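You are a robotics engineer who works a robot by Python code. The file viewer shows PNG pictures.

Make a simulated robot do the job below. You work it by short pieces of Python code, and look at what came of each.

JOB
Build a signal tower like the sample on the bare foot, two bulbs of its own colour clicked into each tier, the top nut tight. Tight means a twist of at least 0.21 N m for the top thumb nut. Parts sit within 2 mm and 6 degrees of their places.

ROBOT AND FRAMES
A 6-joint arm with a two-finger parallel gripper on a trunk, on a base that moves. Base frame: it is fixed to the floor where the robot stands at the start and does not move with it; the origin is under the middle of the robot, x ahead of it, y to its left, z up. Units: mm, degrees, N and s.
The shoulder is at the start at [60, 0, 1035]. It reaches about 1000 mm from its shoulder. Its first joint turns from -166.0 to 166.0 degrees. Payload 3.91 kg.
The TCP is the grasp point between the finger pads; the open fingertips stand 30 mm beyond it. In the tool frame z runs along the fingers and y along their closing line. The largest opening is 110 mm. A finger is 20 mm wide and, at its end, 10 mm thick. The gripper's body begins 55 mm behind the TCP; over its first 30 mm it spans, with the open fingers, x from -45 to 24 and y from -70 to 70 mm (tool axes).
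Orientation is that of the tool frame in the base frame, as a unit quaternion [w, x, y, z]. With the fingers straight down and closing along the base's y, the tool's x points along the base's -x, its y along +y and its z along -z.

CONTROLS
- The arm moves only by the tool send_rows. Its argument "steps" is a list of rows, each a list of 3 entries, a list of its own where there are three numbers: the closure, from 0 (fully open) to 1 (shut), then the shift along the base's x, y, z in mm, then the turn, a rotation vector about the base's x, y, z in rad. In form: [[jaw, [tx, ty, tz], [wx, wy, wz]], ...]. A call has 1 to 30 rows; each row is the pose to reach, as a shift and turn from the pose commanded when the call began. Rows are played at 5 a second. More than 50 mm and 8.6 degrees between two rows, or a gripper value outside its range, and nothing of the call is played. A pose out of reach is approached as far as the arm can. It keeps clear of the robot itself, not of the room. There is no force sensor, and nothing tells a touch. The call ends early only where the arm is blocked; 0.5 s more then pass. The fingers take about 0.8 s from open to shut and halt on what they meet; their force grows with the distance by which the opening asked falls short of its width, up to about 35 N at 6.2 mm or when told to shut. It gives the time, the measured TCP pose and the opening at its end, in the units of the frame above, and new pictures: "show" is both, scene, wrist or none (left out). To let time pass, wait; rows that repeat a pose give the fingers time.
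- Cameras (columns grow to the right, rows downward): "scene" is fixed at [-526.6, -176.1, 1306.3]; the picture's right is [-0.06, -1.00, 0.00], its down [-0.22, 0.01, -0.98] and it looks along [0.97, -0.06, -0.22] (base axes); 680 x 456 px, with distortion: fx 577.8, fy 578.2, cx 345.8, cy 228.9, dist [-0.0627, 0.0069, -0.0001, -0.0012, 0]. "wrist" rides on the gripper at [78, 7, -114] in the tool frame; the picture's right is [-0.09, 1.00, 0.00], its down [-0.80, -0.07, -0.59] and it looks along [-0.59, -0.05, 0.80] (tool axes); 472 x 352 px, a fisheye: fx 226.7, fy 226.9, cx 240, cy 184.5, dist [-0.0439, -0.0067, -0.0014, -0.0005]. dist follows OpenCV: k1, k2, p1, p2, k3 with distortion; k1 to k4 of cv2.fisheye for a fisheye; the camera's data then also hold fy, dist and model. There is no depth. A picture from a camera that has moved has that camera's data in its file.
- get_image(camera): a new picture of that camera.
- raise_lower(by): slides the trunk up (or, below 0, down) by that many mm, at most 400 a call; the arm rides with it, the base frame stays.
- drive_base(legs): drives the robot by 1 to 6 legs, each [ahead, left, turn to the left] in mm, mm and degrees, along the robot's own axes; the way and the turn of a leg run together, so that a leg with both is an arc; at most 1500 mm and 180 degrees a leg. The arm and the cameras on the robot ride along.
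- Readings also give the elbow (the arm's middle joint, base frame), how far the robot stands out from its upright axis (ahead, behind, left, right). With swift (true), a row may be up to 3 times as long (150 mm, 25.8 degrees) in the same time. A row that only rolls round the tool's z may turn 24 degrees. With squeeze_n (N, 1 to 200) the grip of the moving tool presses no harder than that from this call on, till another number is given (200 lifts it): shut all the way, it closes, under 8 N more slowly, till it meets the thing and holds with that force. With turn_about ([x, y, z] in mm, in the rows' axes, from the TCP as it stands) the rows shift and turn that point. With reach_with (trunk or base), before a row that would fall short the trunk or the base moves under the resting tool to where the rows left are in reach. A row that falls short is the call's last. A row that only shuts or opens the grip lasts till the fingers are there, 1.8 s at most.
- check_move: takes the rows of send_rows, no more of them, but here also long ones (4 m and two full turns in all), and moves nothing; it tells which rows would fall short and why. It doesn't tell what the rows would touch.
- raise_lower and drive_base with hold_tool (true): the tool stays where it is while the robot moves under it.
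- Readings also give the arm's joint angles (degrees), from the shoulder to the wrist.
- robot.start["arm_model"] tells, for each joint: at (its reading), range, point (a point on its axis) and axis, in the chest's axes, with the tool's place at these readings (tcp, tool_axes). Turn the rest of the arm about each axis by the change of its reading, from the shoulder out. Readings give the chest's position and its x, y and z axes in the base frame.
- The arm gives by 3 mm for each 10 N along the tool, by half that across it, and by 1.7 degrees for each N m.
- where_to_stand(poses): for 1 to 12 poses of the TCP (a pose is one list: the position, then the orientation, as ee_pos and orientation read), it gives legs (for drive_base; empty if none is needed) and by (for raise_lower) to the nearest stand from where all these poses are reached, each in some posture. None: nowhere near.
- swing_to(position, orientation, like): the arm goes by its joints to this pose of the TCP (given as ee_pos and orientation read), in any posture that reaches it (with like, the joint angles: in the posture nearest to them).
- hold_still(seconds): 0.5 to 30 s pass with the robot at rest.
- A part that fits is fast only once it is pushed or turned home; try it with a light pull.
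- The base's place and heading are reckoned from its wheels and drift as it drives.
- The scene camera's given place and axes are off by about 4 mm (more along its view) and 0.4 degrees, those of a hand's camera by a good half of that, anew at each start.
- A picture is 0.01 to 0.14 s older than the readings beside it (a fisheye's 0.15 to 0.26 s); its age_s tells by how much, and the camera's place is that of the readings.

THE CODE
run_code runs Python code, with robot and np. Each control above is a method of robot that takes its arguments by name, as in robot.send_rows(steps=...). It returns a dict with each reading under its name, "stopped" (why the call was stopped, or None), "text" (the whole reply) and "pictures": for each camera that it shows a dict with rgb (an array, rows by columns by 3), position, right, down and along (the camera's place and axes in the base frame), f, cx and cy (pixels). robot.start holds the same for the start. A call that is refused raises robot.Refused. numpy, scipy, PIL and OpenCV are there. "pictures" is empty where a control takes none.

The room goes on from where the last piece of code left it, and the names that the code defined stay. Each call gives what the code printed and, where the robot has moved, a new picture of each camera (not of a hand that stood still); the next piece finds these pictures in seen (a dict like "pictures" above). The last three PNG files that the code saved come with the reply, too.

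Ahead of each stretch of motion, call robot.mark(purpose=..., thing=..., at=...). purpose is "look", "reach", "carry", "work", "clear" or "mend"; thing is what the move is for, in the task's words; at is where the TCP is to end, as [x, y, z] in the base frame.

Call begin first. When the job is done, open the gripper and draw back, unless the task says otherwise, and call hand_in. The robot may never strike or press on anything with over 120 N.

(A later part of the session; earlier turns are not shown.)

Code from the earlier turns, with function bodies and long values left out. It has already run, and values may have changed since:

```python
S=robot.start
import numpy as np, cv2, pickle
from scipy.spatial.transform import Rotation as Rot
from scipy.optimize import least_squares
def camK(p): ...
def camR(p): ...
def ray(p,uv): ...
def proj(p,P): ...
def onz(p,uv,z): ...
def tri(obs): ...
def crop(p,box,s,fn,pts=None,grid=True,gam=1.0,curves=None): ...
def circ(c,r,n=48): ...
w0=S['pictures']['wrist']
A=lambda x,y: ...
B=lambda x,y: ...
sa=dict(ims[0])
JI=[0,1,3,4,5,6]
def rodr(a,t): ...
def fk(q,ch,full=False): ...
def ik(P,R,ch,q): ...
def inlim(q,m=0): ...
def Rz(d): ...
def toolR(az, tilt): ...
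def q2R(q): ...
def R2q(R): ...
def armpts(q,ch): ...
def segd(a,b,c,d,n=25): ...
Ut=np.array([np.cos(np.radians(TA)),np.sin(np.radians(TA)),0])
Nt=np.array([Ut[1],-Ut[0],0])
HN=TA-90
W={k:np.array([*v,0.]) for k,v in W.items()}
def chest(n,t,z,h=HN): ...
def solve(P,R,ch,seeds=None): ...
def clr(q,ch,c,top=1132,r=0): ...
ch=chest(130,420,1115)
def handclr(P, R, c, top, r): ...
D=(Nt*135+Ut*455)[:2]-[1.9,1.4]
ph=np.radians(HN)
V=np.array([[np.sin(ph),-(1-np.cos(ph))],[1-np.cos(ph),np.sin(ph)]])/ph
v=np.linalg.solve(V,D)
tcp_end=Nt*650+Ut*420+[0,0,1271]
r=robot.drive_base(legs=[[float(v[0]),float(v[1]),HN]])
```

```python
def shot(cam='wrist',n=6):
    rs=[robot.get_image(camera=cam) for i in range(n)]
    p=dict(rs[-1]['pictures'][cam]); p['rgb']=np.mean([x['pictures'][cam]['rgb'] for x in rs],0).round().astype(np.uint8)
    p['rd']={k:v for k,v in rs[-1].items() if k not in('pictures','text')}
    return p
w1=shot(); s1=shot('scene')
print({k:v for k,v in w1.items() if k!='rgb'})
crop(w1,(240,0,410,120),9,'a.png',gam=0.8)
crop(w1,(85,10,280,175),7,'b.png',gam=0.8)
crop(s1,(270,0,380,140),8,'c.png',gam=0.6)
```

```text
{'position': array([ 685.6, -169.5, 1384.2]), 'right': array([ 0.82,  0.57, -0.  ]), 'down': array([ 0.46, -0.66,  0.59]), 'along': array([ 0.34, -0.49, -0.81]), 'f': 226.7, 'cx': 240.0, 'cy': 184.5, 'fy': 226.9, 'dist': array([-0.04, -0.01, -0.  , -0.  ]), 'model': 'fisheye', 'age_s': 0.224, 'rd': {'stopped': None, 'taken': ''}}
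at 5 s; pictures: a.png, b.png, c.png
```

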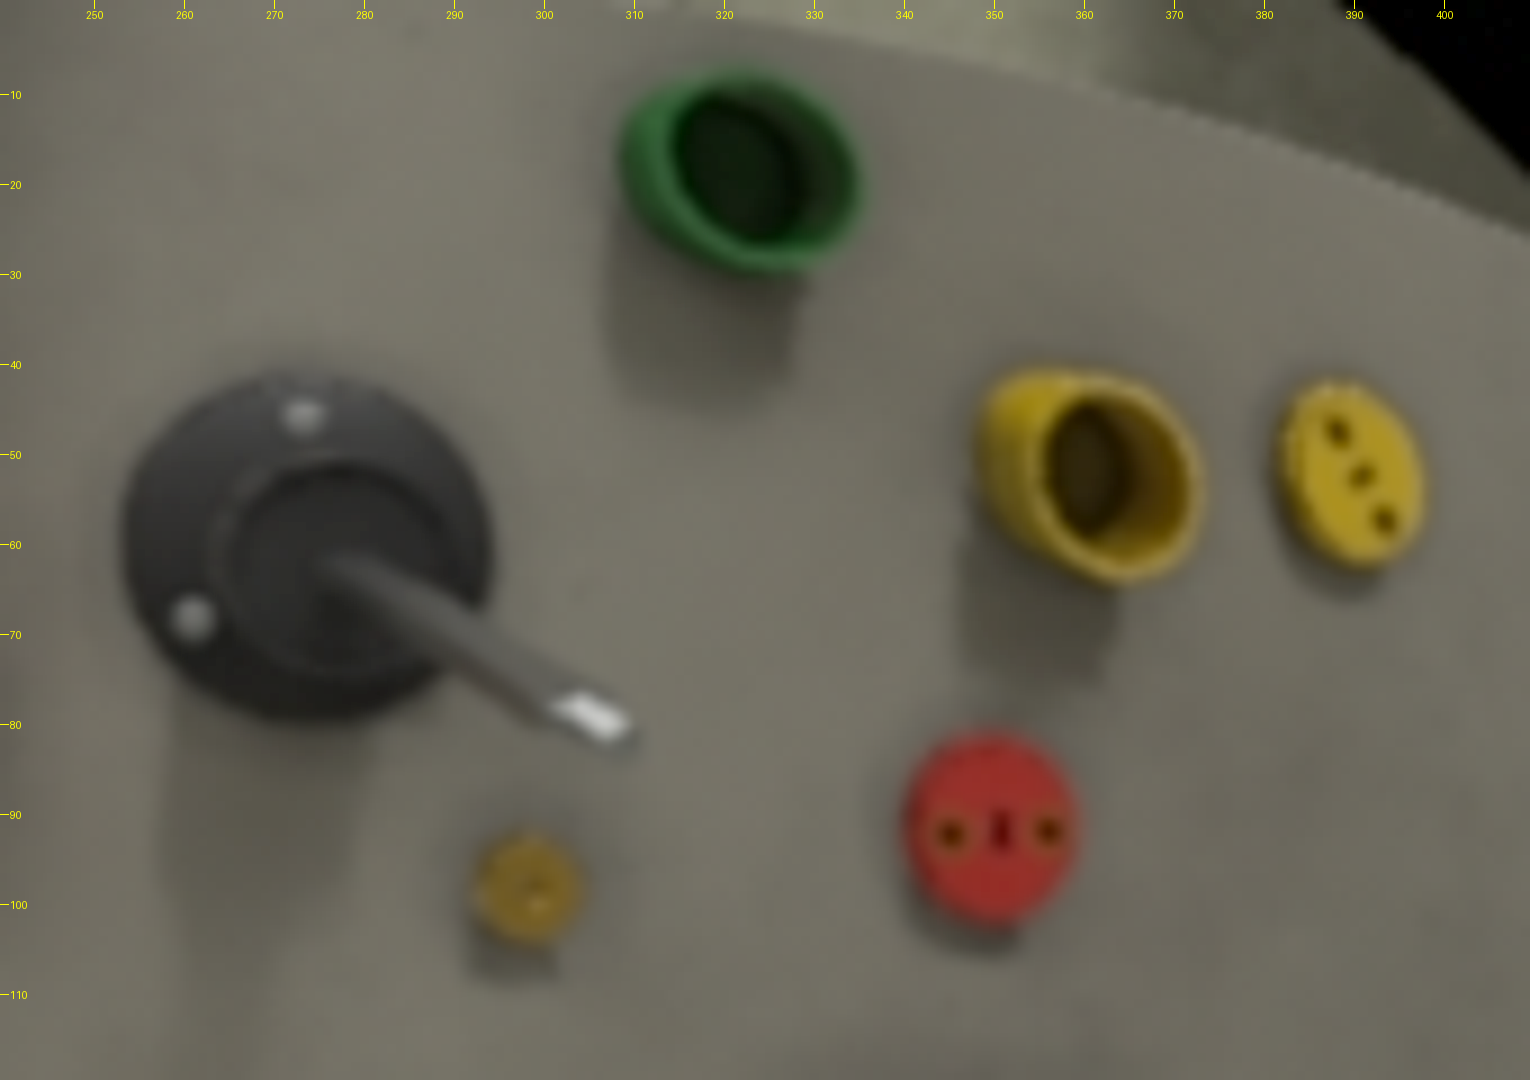

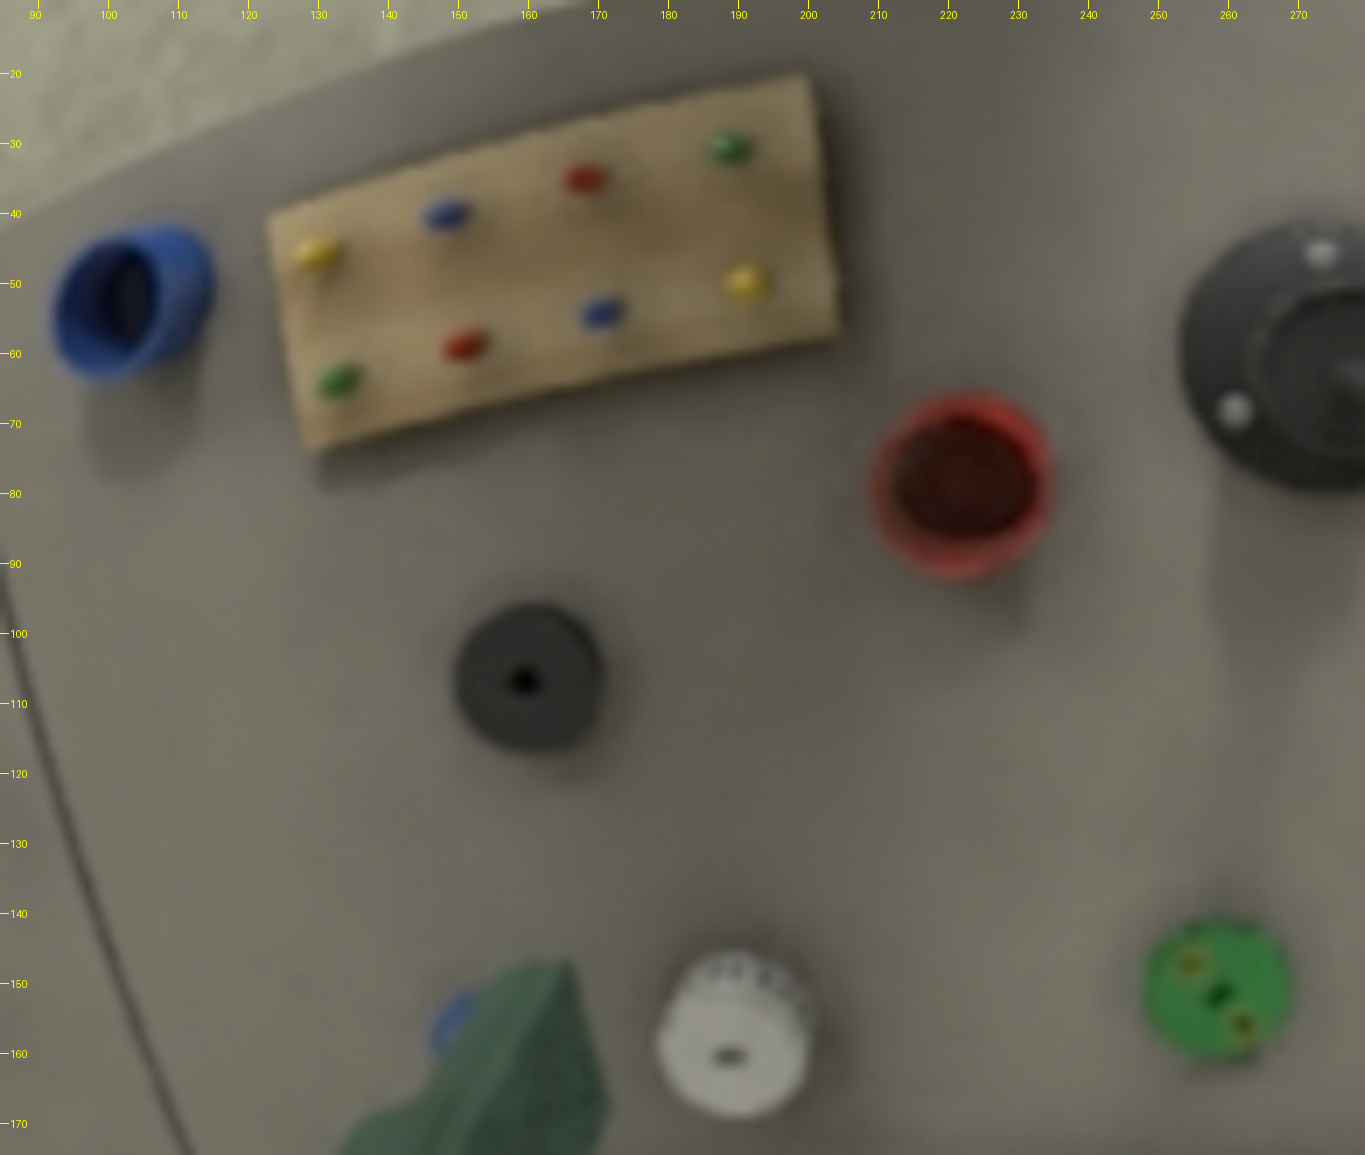

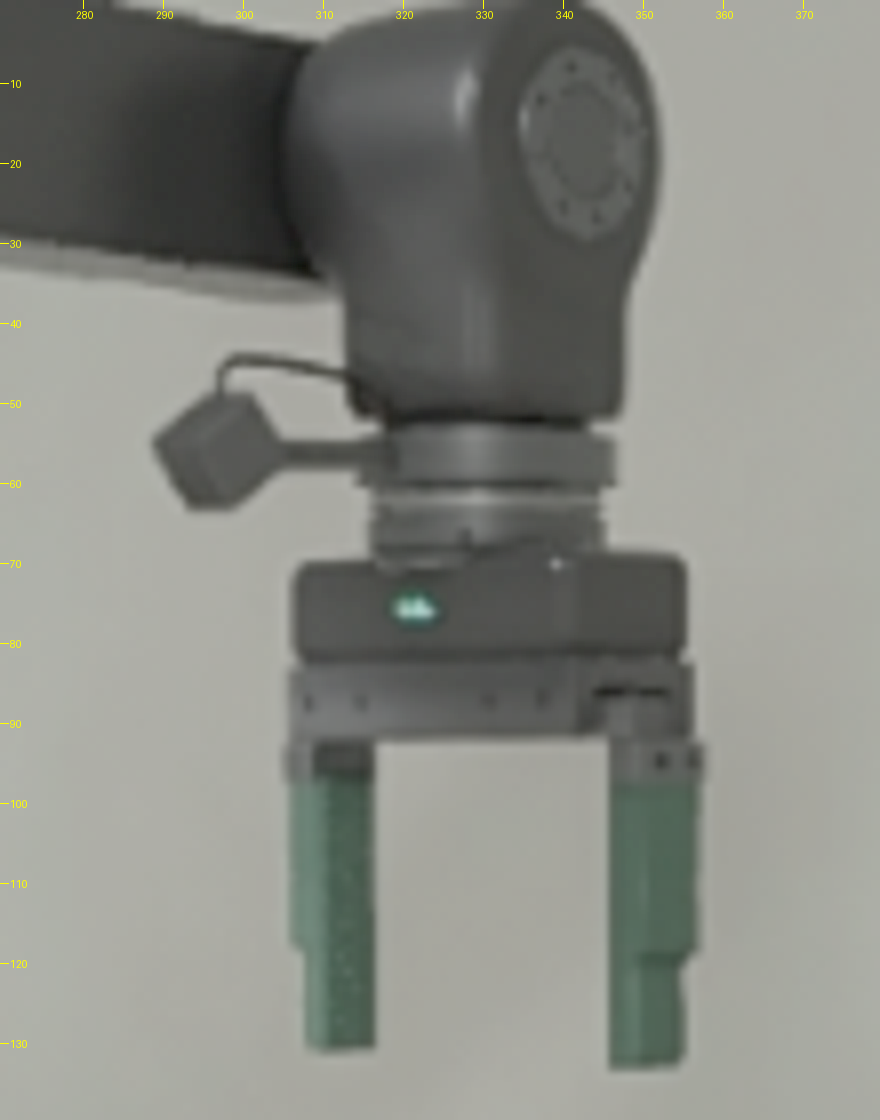

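```python
np.set_printoptions(precision=2,suppress=True,linewidth=170)
Ca=lambda x,y:((x+.5)/9-.5+240,(y+.5)/9-.5+0)
Cb=lambda x,y:((x+.5)/7-.5+85,(y+.5)/7-.5+10)
obs={'cap':(Cb(524,680),A(958,682)),'buz':(Cb(730,1056),A(1049,557)),'gp':(Cb(1220,994),(383,279)),'rp':(Ca(1002,831),(272.7,272)),'yp':(Ca(1361,476),(204.5,272)),'nut':(Ca(534,892),(315.5,282)),
'screw1':(Ca(303,414),A(431,607)),'screw2':(Ca(193,619),A(539,596)),'tip':(Ca(612,728),(297.5,179.7)),'c1':(Cb(266,216),A(793,838)),'c2':(Cb(808,73),A(505,716)),'c3':(Cb(308,452),A(926,775)),
'gl':(Ca(760,178),A(201,547)),'yl':(Ca(1117,480),A(210,486)),'rl':(Cb(960,495),A(667,584)),'bl':(Cb(110,310),A(918,820))}
for k,(a,b) in obs.items(): print(k,tri([(w1,a),(sa,b)]))
for k,(a,b) in {'green':(Cb(1192,963),Cb(1244,1025)),'red':(Ca(951,833),Ca(1049,830)),'yellow':(Ca(1337,431),Ca(1385,520)),'buzslot':(Cb(714,1056),Cb(746,1056))}.items():
    pa,pb=onz(w1,a,850),onz(w1,b,850); d=pb-pa; print(k,(pa+pb)/2,np.linalg.norm(d),np.degrees(np.arctan2(d[1],d[0]))%180)
bul={'y1':(Cb(312,252),A(787,768)),'b1':(Cb(442,216),A(709,738)),'r1':(Cb(582,179),A(637,709)),'g1':(Cb(728,147),A(569,684)),'g2':(Cb(333,384),A(857,739)),'r2':(Cb(461,347),A(780,710)),'b2':(Cb(598,314),A(708,684)),'y2':(Cb(743,284),A(641,657))}
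for k,(a,b) in bul.items(): print(k,tri([(w1,a),(sa,b)]),onz(w1,a,871))
R=q2R(r['orientation']); P=np.array(r['ee_pos'])
print(R.T@(w1['position']-P), camR(w1)@R)
for z in (30,0): print(proj(w1,[P+R@np.array([x,y,z]) for x in (-10,10) for y in (-55,55)]))
crop(w1,(100,120,400,240),5,'a.png',pts=proj(w1,[P+R@np.array([x,y,30]) for x in (-10,10) for y in (-55,55,-65,65)]),gam=0.7)
crop(s1,(270,0,380,140),8,'c.png',gam=0.6,pts=proj(s1,[P+R@np.array([x,y,30]) for x in (-10,10) for y in (-55,55,-65,65)]+[w1['position']]))
```

```text
cap (array([ 604.22, -403.77,  856.18]), [0.75, 0.89])
buz (array([ 742.54, -484.03,  878.29]), [1.21, 1.36])
gp (array([ 884.11, -365.12,  860.52]), [1.82, 1.86])
rp (array([972.4 , -80.86, 855.4 ]), [2.58, 2.76])
yp (array([991.53, 104.64, 850.6 ]), [2.24, 2.92])
nut (array([ 876.55, -191.81,  856.99]), [1.74, 1.75])
screw1 (array([ 748.45, -125.05,  851.77]), [1.77, 1.9])
screw2 (array([ 759.35, -187.85,  853.83]), [1.87, 1.94])
tip (array([ 770.74, -153.57, 1131.93]), [3.89, 2.13])
c1 (array([ 423.26, -294.15,  855.36]), [0.28, 0.39])
c2 (array([ 575.96, -166.29,  854.3 ]), [0.85, 1.0])
c3 (array([ 486.15, -365.99,  856.32]), [0.64, 0.83])
gl (array([793.07,   9.59, 874.32]), [2.61, 3.02])
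yl (array([920.27,  20.55, 874.  ]), [2.4, 2.76])
rl (array([ 701.39, -259.02,  880.34]), [1.95, 1.97])
bl (array([ 387.61, -343.6 ,  878.9 ]), [0.14, 0.21])
green [ 888.28 -374.75  850.  ] 33.976642911912954 163.03788686150756
red [974.7  -87.86 850.  ] 33.33510783450092 45.29294628801658
yellow [990.42  96.51 850.  ] 32.717155584366374 168.23645980861346
buzslot [ 745.82 -505.59  850.  ] 13.162510590165644 33.64030242296654
y1 (array([ 457.48, -294.93,  874.07]), [0.22, 0.28]) [ 456.05 -296.22  871.  ]
b1 (array([ 496.9 , -263.4 ,  873.38]), [0.76, 0.93]) [ 495.89 -265.65  871.  ]
r1 (array([ 535.13, -231.41,  873.33]), [0.91, 1.07]) [ 534.37 -233.81  871.  ]
g1 (array([ 572.09, -199.63,  872.53]), [1.22, 1.39]) [ 571.73 -202.54  871.  ]
g2 (array([ 490.07, -333.11,  873.94]), [0.67, 0.84]) [ 488.73 -335.74  871.  ]
r2 (array([ 528.2, -300.9,  874. ]), [0.81, 0.96]) [ 527.11 -303.64  871.  ]
b2 (array([ 565.78, -269.16,  873.57]), [1.07, 1.21]) [ 565.06 -272.17  871.  ]
y2 (array([ 603.01, -237.48,  874.49]), [1.15, 1.26]) [ 602.39 -240.59  871.  ]
[  77.95    5.38 -114.46] [[-0.09  1.   -0.  ]
 [-0.8  -0.07 -0.59]
 [-0.59 -0.05  0.8 ]]
[[173.03 170.33]
 [314.57 159.85]
 [166.83 147.87]
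 [316.58 136.2 ]]
[[162.9  194.41]
 [326.39 182.92]
 [154.39 169.82]
 [330.29 156.65]]
at 5 s; pictures: a.png, c.png
```

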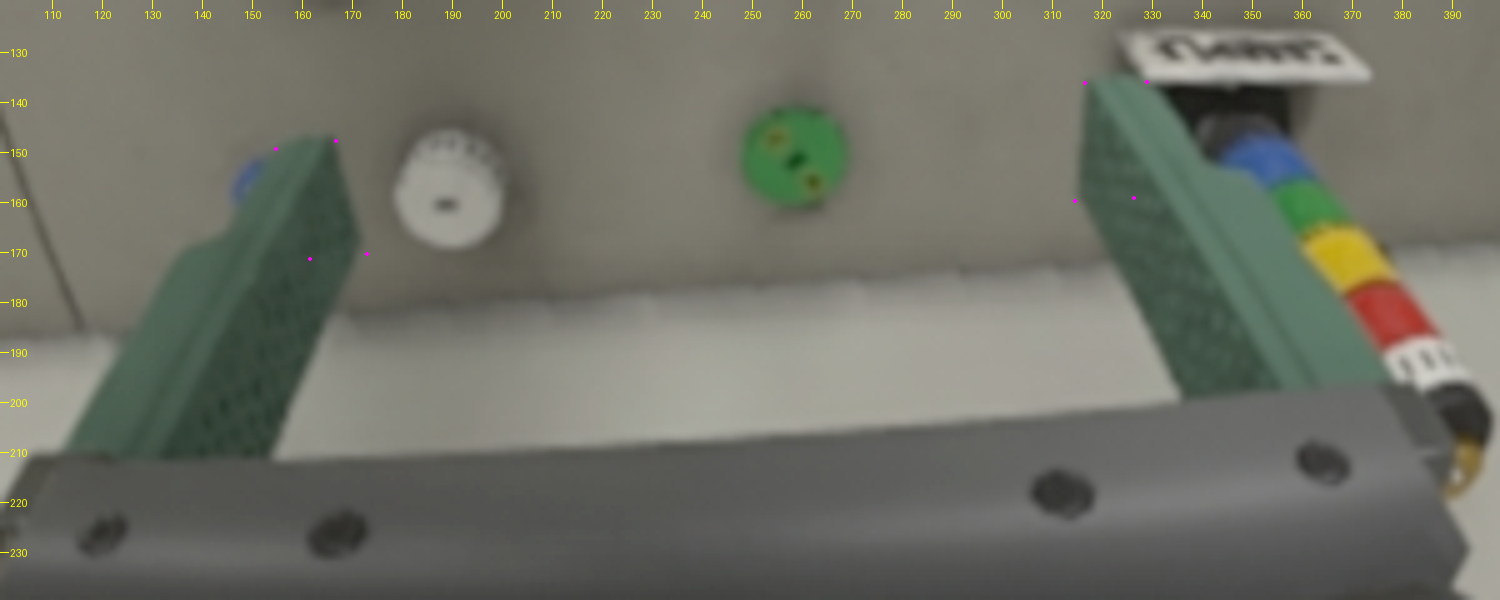

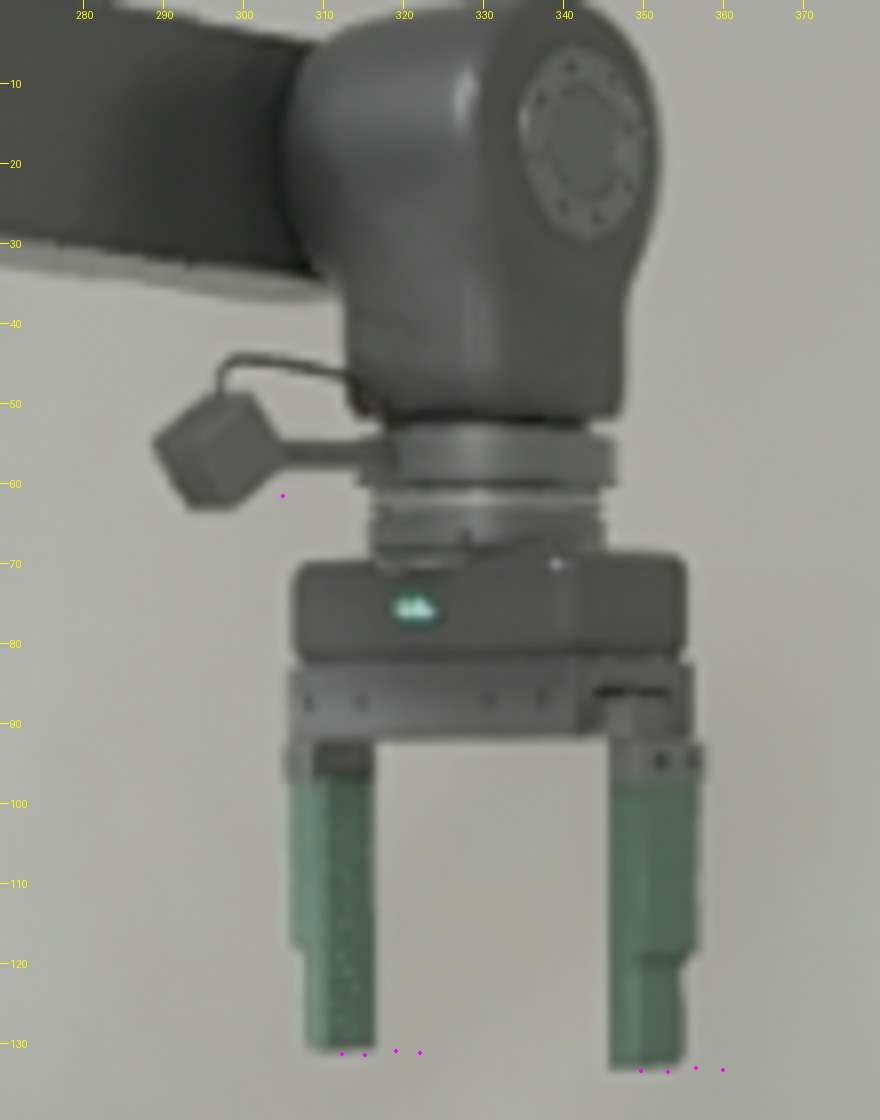

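```python
lib3=r'''
from scipy.spatial.transform import Slerp
def readch(r): return (np.array(r['chest position']),np.array(r['chest axes']).T)
def readq(r): return np.array(r['joint angles'])[JI]
def ang(Ra,Rb): return np.degrees(np.linalg.norm(Rot.from_matrix(Rb@Ra.T).as_rotvec()))
def plan(wps,v=42,w=7.5,blend=35,vend=6,vstart=12,acc=12):
    # wps: (P,R or None,opening or None); rounded corners, eased ends
    Ps=[ST['P']];Rs=[ST['R']];Os=[ST['o']]
    for p,r_,o in wps:
        Ps.append(np.array(p,float));Rs.append(Rs[-1] if r_ is None else r_);Os.append(Os[-1] if o is None else o)
    L=[max(np.linalg.norm(Ps[i+1]-Ps[i]),ang(Rs[i],Rs[i+1])*v/w,1e-3) for i in range(len(wps))]
    s=np.r_[0,np.cumsum(L)]; Ps=np.array(Ps); sl=Slerp(s,Rot.from_matrix(np.array(Rs)))
    lin=lambda x:np.array([np.interp(x,s,Ps[:,k]) for k in range(3)])
    def pos(x):
        for i in range(1,len(s)-1):
            b=min(blend,L[i-1]/2,L[i]/2)
            if abs(x-s[i])<b:
                t=(x-s[i]+b)/(2*b); return (1-t)**2*lin(s[i]-b)+2*t*(1-t)*Ps[i]+t*t*lin(s[i]+b)
        return lin(x)
    g=np.linspace(0,s[-1],600)
    sp=np.minimum(v,np.minimum(np.sqrt(min(vstart,v)**2+2*acc*g),np.sqrt(min(vend,v)**2+2*acc*0.6*(s[-1]-g))))
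    T=np.r_[0,np.cumsum(np.diff(g)/(0.5*(sp[1:]+sp[:-1])))]
    n=max(1,int(np.ceil(T[-1]-1e-6)))
    xs=np.minimum(np.interp(np.arange(1,n+1)*T[-1]/n,T,g),s[-1])
    return [(pos(x),sl(x).as_matrix(),float(np.interp(x,s,Os))) for x in xs]
def torows(path,P0,R0):
    return [[float(np.clip(1-o/110,0,1)),(p-P0).tolist(),Rot.from_matrix(r_@R0.T).as_rotvec().tolist()] for p,r_,o in path]
def handclr(P,R,c,top,r):
    c0=np.r_[c[:2],840]; c1=np.r_[c[:2],top]
    T=lambda x:P+R@np.array(x,float)
    return round(min(segd(T([-10,-45,-80]),T([-10,45,-80]),c0,c1)-42,segd(T([0,0,-100]),T([0,0,-205]),c0,c1)-45,segd(T([40,7,-125]),T([88,7,-125]),c0,c1)-24)-r)
def clr(q,ch,c,top=1132,r=0):
    a=armpts(q,ch); c0=np.r_[c[:2],840]; c1=np.r_[c[:2],top]
    return round(min(segd(a['f0'],a['w0'],c0,c1)-48,segd(a['w0'],a['w1'],c0,c1)-45,segd(a['sh'],a['el'],c0,c1)-60)-r)
def audit(path,q=None,verbose=False):
    q=readq(ST['r']) if q is None else q; ch=readch(ST['r']); out=[];qs=[q]
    for p,r_,o in path:
        q,ok=ik(p,r_,ch,q); qs.append(q)
        out.append([ok and inlim(q,2),clr(q,ch,ROD,r=ST['tr']),handclr(p,r_,ROD,1132,ST['tr']),clr(q,ch,SAM,r=28),handclr(p,r_,SAM,1132,28)])
        if verbose: print(p.round(),q.round(),out[-1])
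    o=np.array(out); qs=np.array(qs)
    print('rows',len(path),'ok',bool(o[:,0].all()),'min clear arm/hand rod',o[:,1].min(),o[:,2].min(),'sample',o[:,3].min(),o[:,4].min(),'qend',q.round(),'max dq',np.abs(np.diff(qs,axis=0)).max(0).round())
    return bool(o[:,0].all()),o[:,1:].min(0),q
def play(path,**kw):
    for i in range(0,len(path),30):
        seg=path[i:i+30]
        r=robot.send_rows(steps=torows(seg,ST['P'],ST['R']),**kw)
        ST['P'],ST['R'],ST['o']=seg[-1]; ST['r']=r
        e=np.array(r['ee_pos'])-ST['P']; er=np.degrees(Rot.from_matrix(q2R(r['orientation'])@ST['R'].T).as_rotvec())
        LOG.append((ST['P'].copy(),ST['R'].copy(),{k:v for k,v in r.items() if k!='pictures'}))
        print('t',r['t'],'cmd',ST['P'],'err',e,'rot',er,'open',r['opening'],'q',readq(r),'chz',r['chest position'][2],'STOPPED '+str(r['stopped']) if r['stopped'] else '')
        if r['stopped']: print(r['text']); break
    return r
def shot(cam='wrist',n=6,name=None):
    rs=[robot.get_image(camera=cam) for i in range(n)]
    p=dict(rs[-1]['pictures'][cam]); F=np.mean([x['pictures'][cam]['rgb'] for x in rs[1:]],0)
    p['rgb']=F.round().astype(np.uint8); p['F']=F.astype(np.float32)
    p['cmd']=(ST['P'].copy(),ST['R'].copy()); p['ee']=(np.array(ST['r']['ee_pos']),q2R(ST['r']['orientation'])); p['open']=ST['r']['opening']
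    if name: PICS[name]=p
    return p
def mark(purpose,thing,at): robot.mark(purpose=purpose,thing=thing,at=[float(round(x,1)) for x in at])
'''
open('lib3.py','w').write(lib3); exec(lib3)
ROD=np.array([768,-156,0.]); SAM=np.array([1075,-212,0.])
PICS={'w1':w1,'s1':s1}; LOG=[]
Rc=camR(w1)
ST=dict(P=np.array(r['ee_pos']),R=q2R(r['orientation']),o=110.,r=r,tr=7)
w1['cmd']=(ST['P'].copy(),ST['R'].copy())
BUL={k:onz(w1,a,871) for k,(a,b) in bul.items()}
RB=toolR(155,0)
tgt=np.r_[BUL['b2'][:2],935]
path=plan([(np.r_[tgt[:2],1010],RB,40),(tgt,RB,32)])
ok,c,q=audit(path)
print(robot.check_move(steps=torows(path,ST['P'],ST['R']))['text'])
if ok:
    mark('reach','blue bulb',tgt); play(path); w2=shot(name='w2'); s2=shot('scene',name='s2')
    crop(w2,(100,20,400,230),5,'a.png',gam=0.8)
```

```text
rows 13 ok True min clear arm/hand rod 114 89 sample 353 303 qend [ 17.  42. 102.   0.  36. -43.] max dq [3. 3. 5. 0. 5. 6.]
every row is in reach
t 8.3 cmd [ 565.06 -272.17  935.  ] err [-0.66  0.97  2.2 ] rot [0.02 0.11 0.29] open 32.2 q [ 17.4  41.7 102.7  -0.2  35.7 -42.5] chz 1109.4
at 8 s; pictures: scene, wrist, a.png
```

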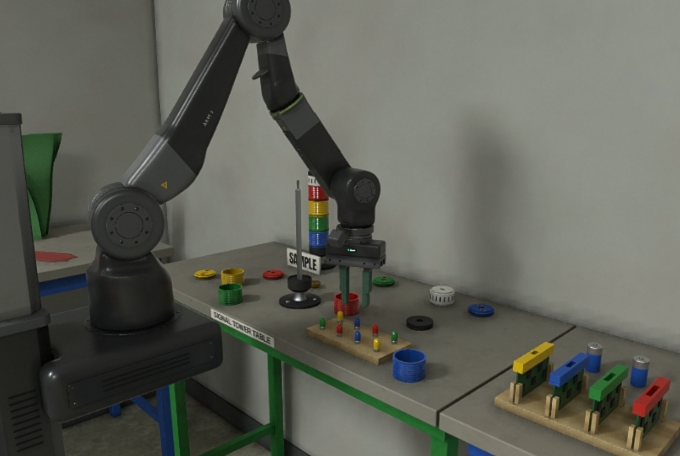

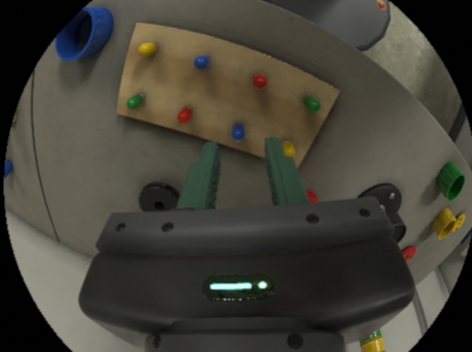

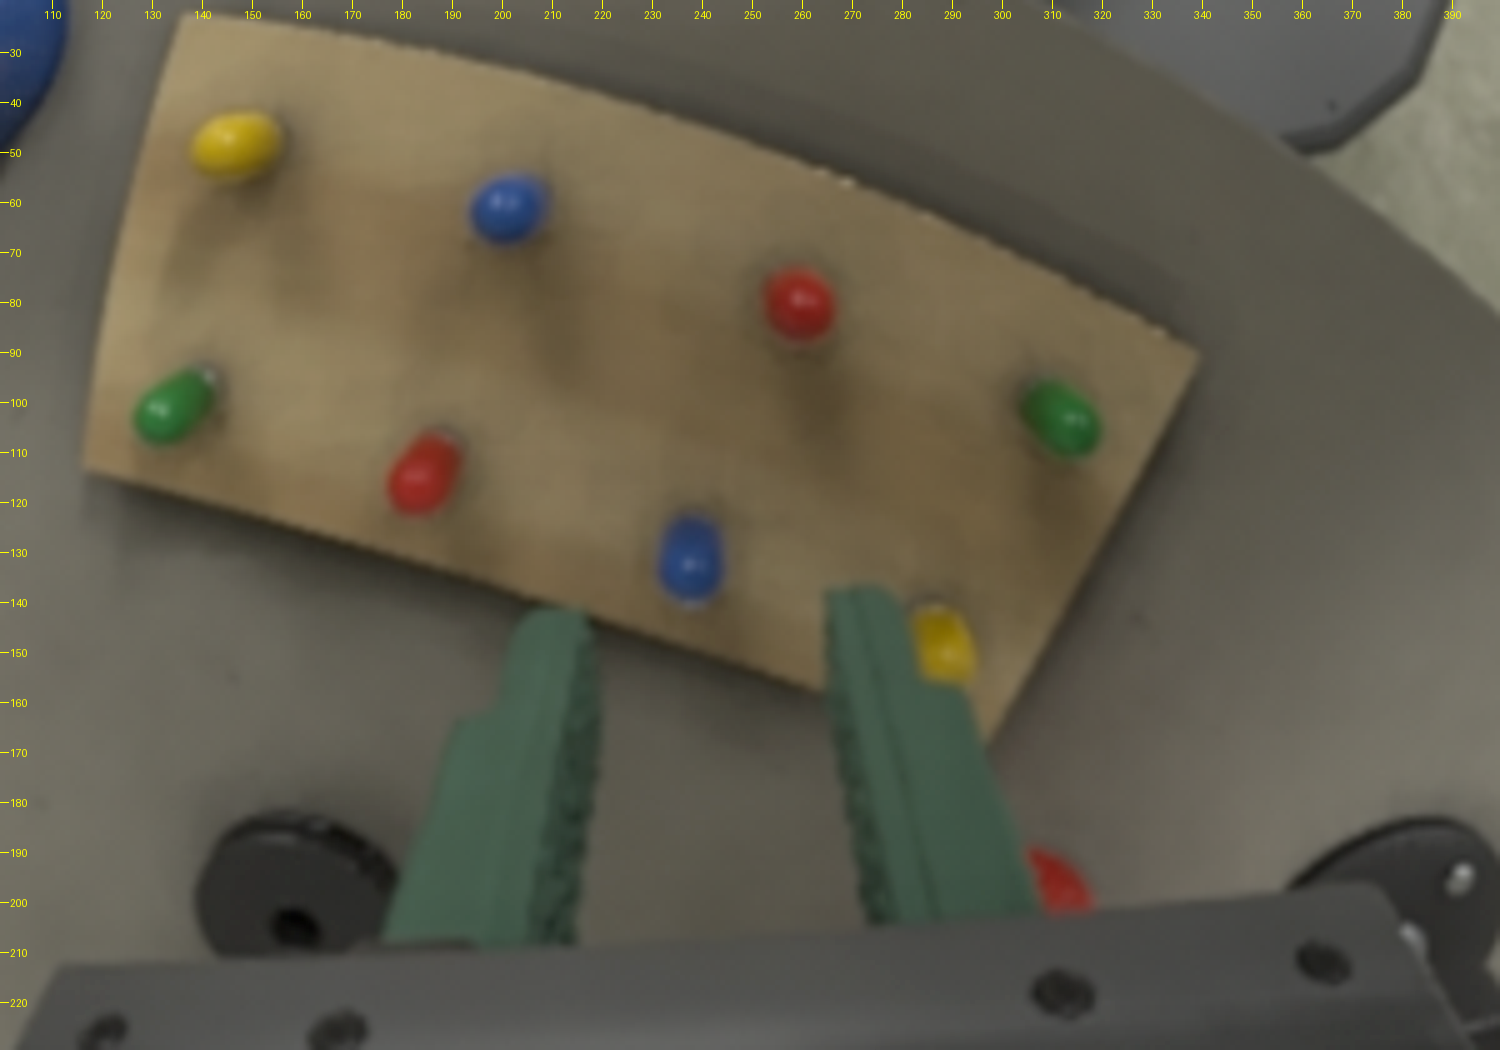

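```python
lib4=r'''
from scipy.ndimage import map_coordinates, gaussian_filter
def img(p): return p['F'] if 'F' in p else p['rgb'].astype(np.float32)
def samp(I,uv):
    uv=np.asarray(uv); 
    if I.ndim==2: return map_coordinates(I,[uv[...,1],uv[...,0]],order=3,mode='nearest')
    return np.stack([map_coordinates(I[...,k],[uv[...,1],uv[...,0]],order=3,mode='nearest') for k in range(I.shape[2])],-1)
def edges(I,uv,nr,rng=3,sign=0):
    s=np.arange(-rng-0.5,rng+0.51,0.1)
    V=samp(I,uv[:,None,:]+nr[:,None,:]*s[None,:,None])
    G=V[:,10:]-V[:,:-10]; ss=s[5:-5]
    g=np.linalg.norm(G,axis=2) if G.ndim==3 else (np.abs(G) if sign==0 else sign*G)
    k=g.argmax(1); ok=(k>0)&(k<len(ss)-1)
    return uv+nr*ss[k][:,None],g.max(1)*ok
def normals(uv):
    t=np.gradient(uv,axis=0); t/=np.linalg.norm(t,axis=1)[:,None]+1e-12; return np.c_[t[:,1],-t[:,0]]
def fitcurves(items,x0,rngs=(3,2,1.5),prior=None,gmin=3,ret=False):
    # items: (picture, image, f(x)->Nx3 curve, sign)
    x=np.array(x0,float)
    for rg in rngs:
        E=[]
        for p,I,f,sg in items:
            uv=proj(p,f(x)); nr=normals(uv); e,g=edges(I,uv,nr,rg,sg); E.append((e,nr,(g>gmin)*np.sqrt(np.minimum(g/max(np.median(g),1e-6),1.).clip(0))))
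        def res(x):
            o=[((proj(p,f(x))-e)*nr).sum(1)*w for (p,I,f,sg),(e,nr,w) in zip(items,E)]
            if prior is not None: o.append(np.atleast_1d(prior(x)))
            return np.concatenate(o)
        so=least_squares(res,x,loss='soft_l1',f_scale=0.3,diff_step=None,x_scale=1.0); x=so.x
    rms=float(np.sqrt(np.mean(so.fun**2)))
    return (x,rms,E) if ret else (x,rms)
def line3(a,b,n=20,m=0.08): return np.array(a,float)+(np.array(b,float)-a)*np.linspace(m,1-m,n)[:,None]
def arc(c,r,a0,a1,n=30):
    a=np.radians(np.linspace(a0,a1,n)); return np.c_[c[0]+r*np.cos(a),c[1]+r*np.sin(a),np.full(n,c[2])]
def capsule(p,top,r,L,axis=np.array([0,0,1.]),n=8):
    # silhouette: side, dome, side.  top = apex; L = length of the straight part
    c=top-axis*r; v=c-p['position']; v/=np.linalg.norm(v); s=np.cross(v,axis); s/=np.linalg.norm(s); u=np.cross(s,v)
    l=np.linspace(L,0,n,endpoint=False)[:,None]; a=np.linspace(0,np.pi,2*n)[:,None]
    return np.r_[c-axis*l+s*r,c+r*(s*np.cos(a)+u*np.sin(a)),(c-axis*l-s*r)[::-1]]
CAMT=np.array([78,7,-114.])
'''
open('lib4.py','w').write(lib4); exec(lib4)
w1['F']=w1['rgb'].astype(np.float32)
for p in (w0,w1,w2):
    pass
P,R=w2['ee']; print('cam in tool',R.T@(w2['position']-P)); print(camR(w2)@R)
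print('fk',fk(readq(ST['r']),readch(ST['r']))[0],P)
def board(x):
    c=np.array([x[0],x[1],x[2]]); u=Rz(x[3])[:,0]*x[4]/2; v=Rz(x[3])[:,1]*x[5]/2
    return [c-u-v,c+u-v,c+u+v,c-u+v]
def chroma(p):
    I=img(p); return I[...,0]-I[...,2]
x0=[530,-268,853,40,198,95]
for use in ([w1],[w2],[w1,w2]):
    items=[]
    for p in use:
        for i in range(4):
            if p is w2 and i==0: f=lambda x:line3(board(x)[0],board(x)[0]*0.5+board(x)[1]*0.5)
            else: f=lambda x,i=i:line3(board(x)[i],board(x)[(i+1)%4])
            items.append((p,img(p),f,0))
    x,rms=fitcurves(items,x0,rngs=(5,3,2,1.5),prior=(lambda x:(x[2]-853)*(1 if len(use)==1 else 0))); print(x,rms)
xb=x
crop(w2,(100,10,400,230),5,'a.png',gam=0.8,curves=[proj(w2,line3(board(x)[i],board(x)[(i+1)%4],m=0)) for i in range(4)])
crop(sa,(300,300,420,370),10,'b.png',gam=0.8)
```

```text
cam in tool [  77.5     5.45 -114.15]
[[-0.09  1.    0.  ]
 [-0.8  -0.07 -0.59]
 [-0.59 -0.05  0.8 ]]
fk [ 562.94 -271.5   936.9 ] [ 564.4 -271.2  937.2]
[ 529.78 -269.03  853.     39.51  199.74   95.79] 0.1035975440649674
[ 528.17 -271.34  853.     39.53  198.58   95.66] 0.12503757772988008
[ 528.77 -271.78  849.28   39.64  202.3    97.34] 0.4174212759249821
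at 8 s; pictures: a.png, b.png
```

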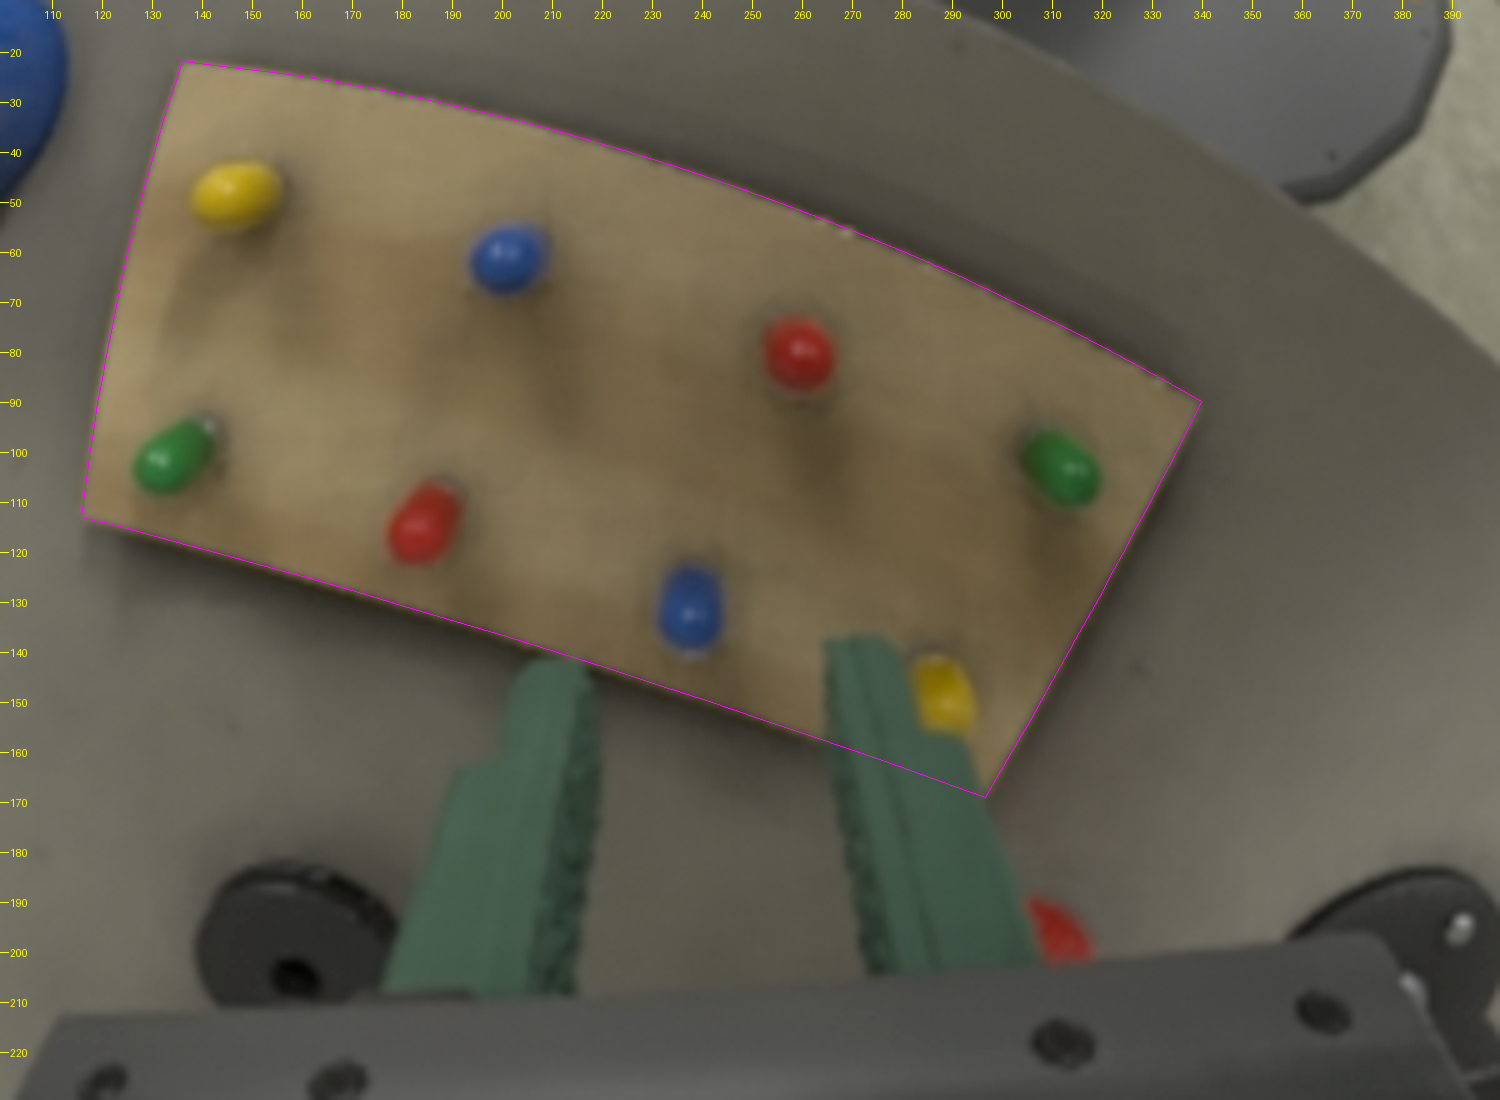

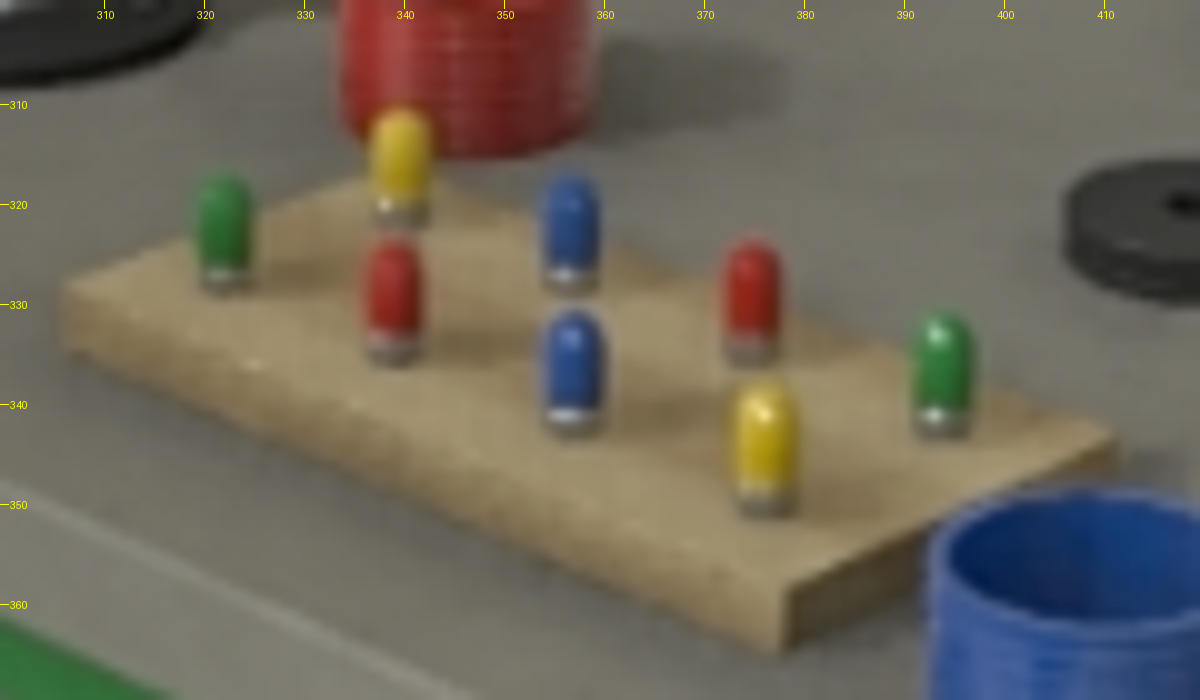

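```python
def fitbulb(p,xy,ztop,r=6.0,L=8,free_r=True):
    I=img(p)
    f=lambda x:capsule(p,np.array([x[0],x[1],ztop]),x[2],L)
    x,rms=fitcurves([(p,I,f,0)],[xy[0],xy[1],r],rngs=(4,3,2,1.5),prior=lambda x:(x[2]-r)*(0 if free_r else 100))
    return x,rms,proj(p,f(x))
cs=[];B2={}
for k,uv in dict(y1=(144.5,49),b1=(200,61.5),r1=(259,81),g1=(313.5,105),g2=(132,102.5),r2=(183,116),b2=(237.5,133.5)).items():
    x,rms,c=fitbulb(w2,onz(w2,uv,869)[:2],875); print(k,x,rms); cs.append(c); B2[k]=x[:2]
for a,b in (('y1','g1'),('y1','b1'),('b1','r1'),('r1','g1'),('g2','b2'),('y1','g2'),('b1','r2'),('r1','b2')): print(a,b,np.linalg.norm(B2[a]-B2[b]))
print('centre',(B2['b1']+B2['r1']+B2['r2']+B2['b2'])/4)
# finger corners in the tool frame
def toolcam(p,pos=CAMT):
    q=dict(p); M=RCT; q['position']=np.array(pos,float); q['right'],q['down'],q['along']=M; return q
RCT=Rot.from_matrix([camR(p)@p['ee'][1] for p in (w2,)]+[camR(w0)@q2R(S['orientation'])]).mean().as_matrix(); print(RCT.round(4).tolist())
tc=toolcam(w2)
pts=proj(tc,[[x,y,30] for x in (-10,10) for y in (-16.1,16.1,-26.1,26.1)])
cv=[proj(tc,line3([x,y,30],[x,y,-30],m=0)) for x in (-10,10) for y in (-16.1,16.1)]
crop(w2,(170,110,310,215),10,'a.png',gam=0.7,curves=cs+cv,pts=pts)
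crop(w2,(170,110,310,215),10,'b.png',gam=0.7)
```

```text
y1 [ 453.5  -299.59    4.56] 0.17397831049210494
b1 [ 493.41 -268.07    5.49] 0.07665449913018099
r1 [ 531.44 -236.43    5.53] 0.0965554954504197
g1 [ 570.69 -204.57    5.35] 0.1755749566543918
g2 [ 486.71 -338.74    5.72] 0.14493726053475306
r2 [ 525.14 -306.9     5.41] 0.10945183962221673
b2 [ 563.4  -274.92    5.54] 0.08696316938927644
y1 g1 150.8797247467846
y1 b1 50.86714407773028
b1 r1 49.4598286597483
r1 g1 50.56085041348386
g2 b2 99.77162507270687
y1 g2 51.33613000639822
b1 r2 50.15160453249341
r1 b2 50.02816181534106
centre [ 528.35 -271.58]
[[-0.0902, 0.9959, -0.0004], [-0.8004, -0.0727, -0.5951], [-0.5927, -0.0534, 0.8037]]
at 8 s; pictures: a.png, b.png
```

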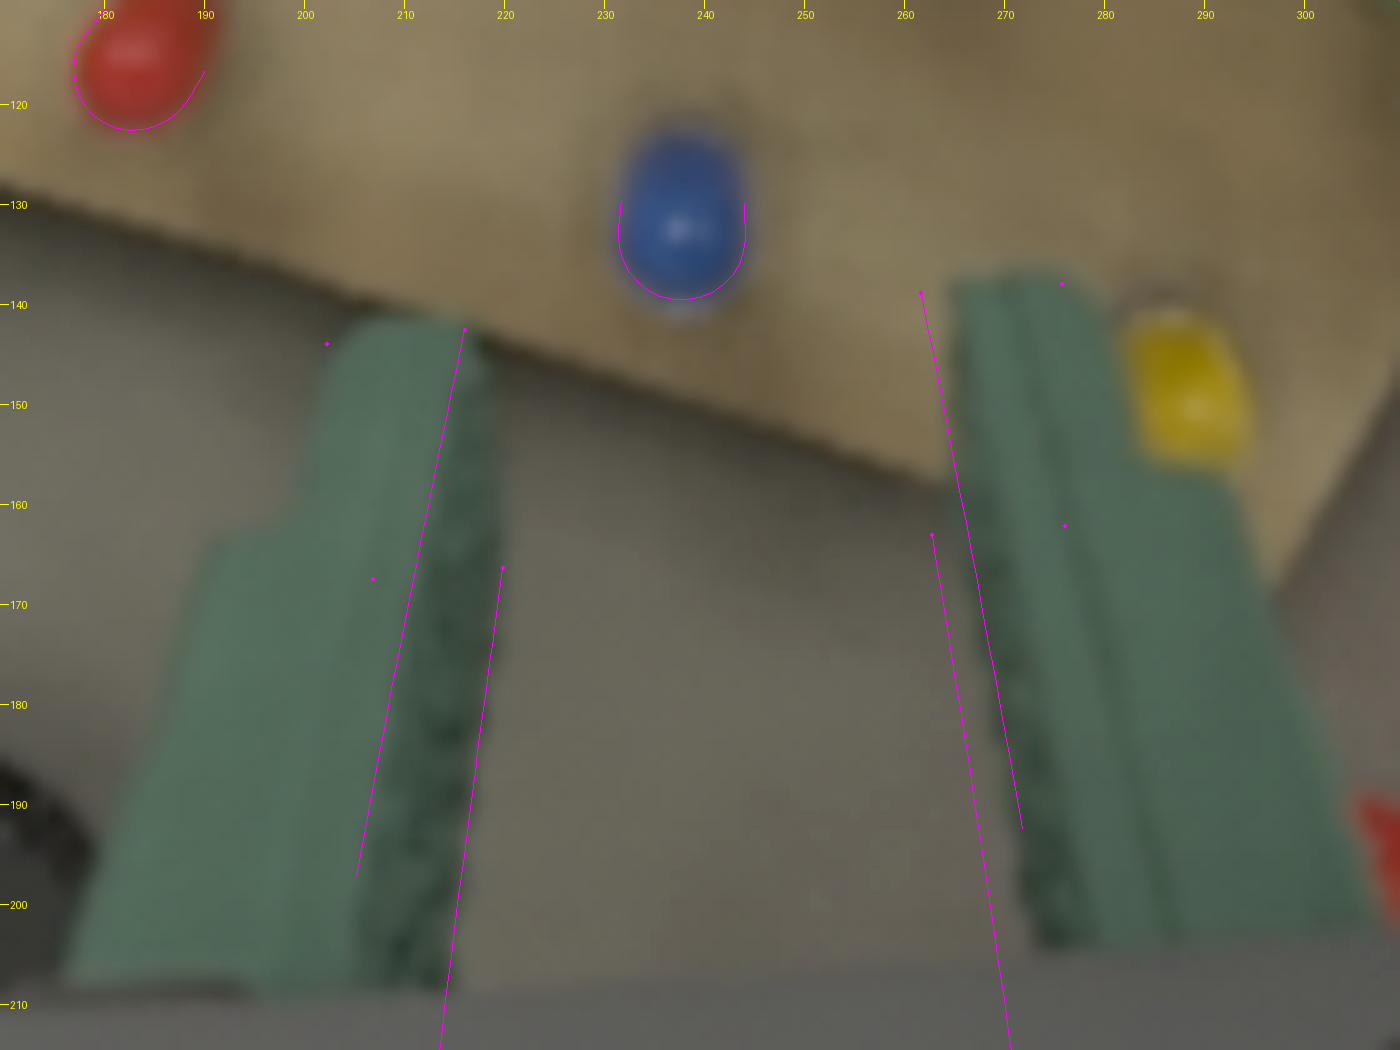

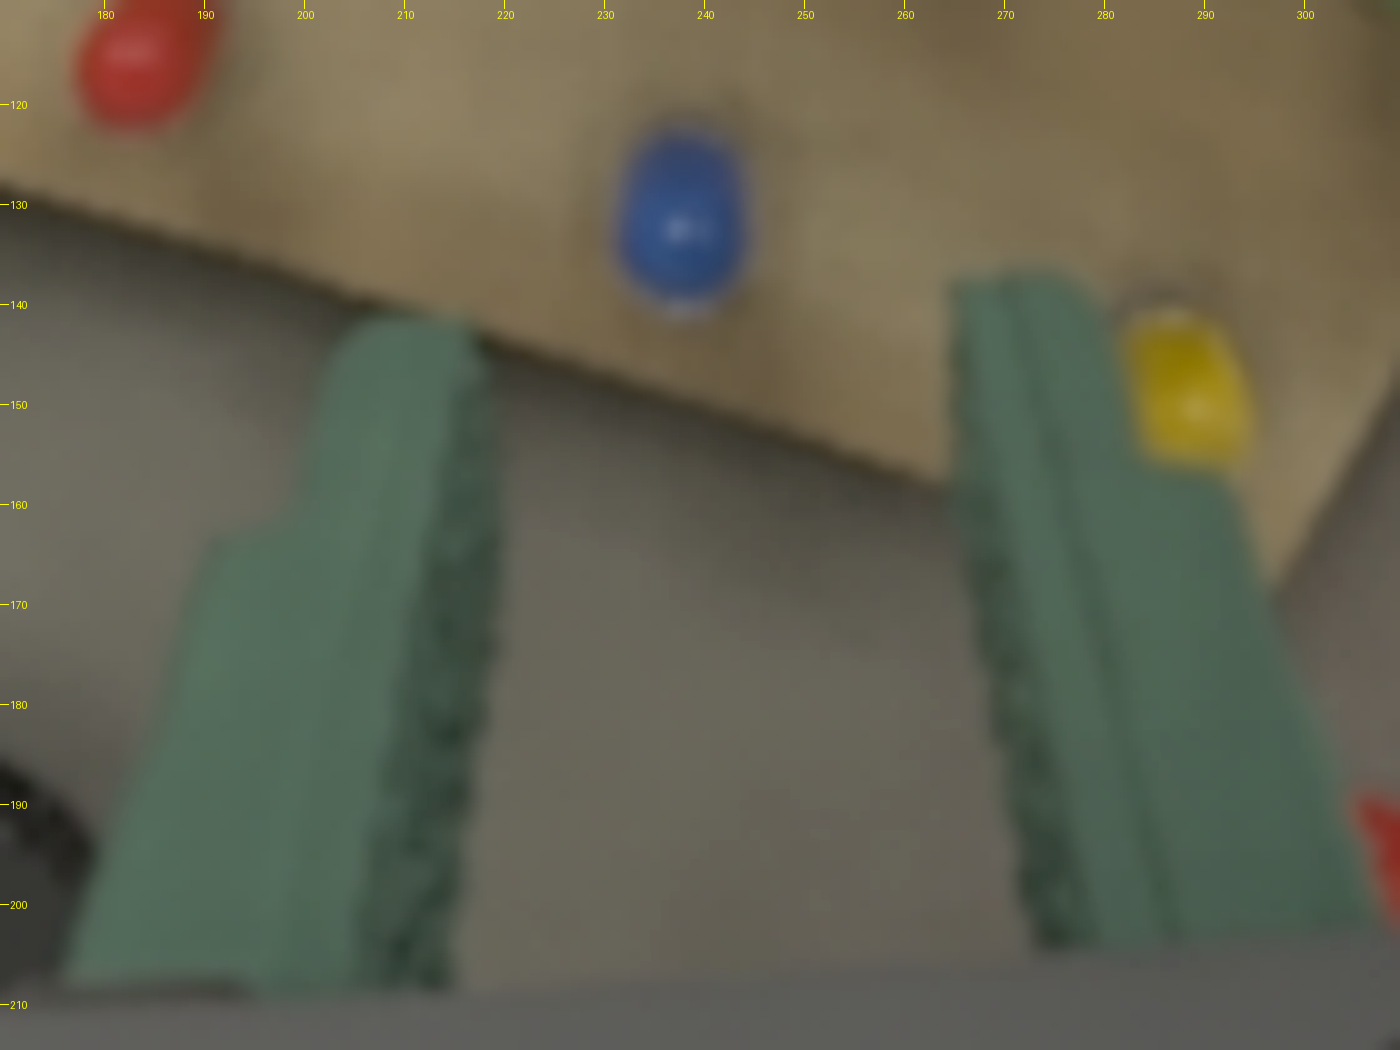

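```python
def tcam(x):
    q=dict(w2); q['position']=np.array(x[:3]); q['right'],q['down'],q['along']=RCT; return q
# move the points instead of the camera
t0=tcam(CAMT); items=[]
for p,h in ((w1,55.),(w2,16.1)):
    for sg in (-1,1):
        items.append((t0,img(p),lambda x,sg=sg,h=h:line3([-x[3],sg*(h+x[4]),26],[-x[3],sg*(h+x[4]),-8 if h>20 else -12])-x[:3],0))
        items.append((t0,img(p),lambda x,sg=sg,h=h:line3([x[3],sg*(h+2),30],[x[3],sg*(h+7),30],n=6)-x[:3],0))
        items.append((t0,img(p),lambda x,sg=sg,h=h:line3([-7,sg*(h+x[4]),30],[7,sg*(h+x[4]),30],n=10)-x[:3],0))
x,rms=fitcurves(items,[0,-0.9,0,10,0],prior=lambda x:np.r_[x[:3]/4,(x[3]-10)/2,x[4]/2]); print(x,rms)
```

```text
[-0.84 -1.09 -1.66  9.64  0.63] 0.2959479376453234
at 8 s; pictures: none, as the robot has not moved
```

```python
lib5=r'''
def fixcam(p):
    # best estimate of the TCP pose and of the camera from both readings
    if 'raw' not in p: p['raw']=(p['position'].copy(),camR(p))
    Rm=Rot.from_matrix([p['ee'][1],(RCT.T@p['raw'][1]).T]).mean().as_matrix()
    Pm=0.5*(p['ee'][0]+p['raw'][0]-Rm@CAMT)
    p['Pm'],p['Rm']=Pm,Rm; p['position']=Pm+Rm@CT; p['right'],p['down'],p['along']=RC@Rm.T
    p['off']=Pm-p['cmd'][0]
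    return p
def look(name,n=6):
    p=fixcam(shot(name=name,n=n)); print(name,'off',p['off'],'cam-ee',p['Rm'].T@(p['raw'][0]-p['ee'][0]))
    return p
def tcamera(p):
    q=dict(p); q['position']=CT.copy(); q['right'],q['down'],q['along']=RC; return q
def around(p,P,h,w=None):
    u,v=proj(p,P)[0]; w=w or h; return (u-w,v-h,u+w,v+h)
'''
open('lib5.py','w').write(lib5); exec(lib5)
CT=np.array([77.3,5.9,-115.3]); RC=RCT.copy()
fixcam(w2); print(w2['off'])
x,rms,c=fitbulb(w2,B2['b2'],875.5); print(x,rms)
tgt=np.r_[x[:2],888.5]-w2['off']
mark('reach','blue bulb',tgt)
play(plan([(tgt,None,24)],v=20,vend=4)); w3=look('w3')
x,rms,c=fitbulb(w3,x[:2],875.5); print(x,rms,w3['Rm'].T@(np.r_[x[:2],875.5]-w3['Pm']))
crop(w3,(170,110,310,215),10,'a.png',gam=0.7,curves=[c])
```

```text
[-0.83  0.17  2.23]
[ 564.29 -275.6     5.57] 0.08544417279955802
t 9.6 cmd [ 565.12 -275.77  886.27] err [-1.92  0.57  1.33] rot [0.27 0.17 0.29] open 24.3 q [ 17.7  48.6 102.1  -0.1  29.6 -42.9] chz 1109.5 
w3 off [-2.09  0.13  1.52] cam-ee [  77.95    6.06 -114.38]
[ 564.28 -275.16    5.3 ] 0.15078099658335725 [-1.    0.92 12.29]
at 10 s; pictures: scene, wrist, a.png
```

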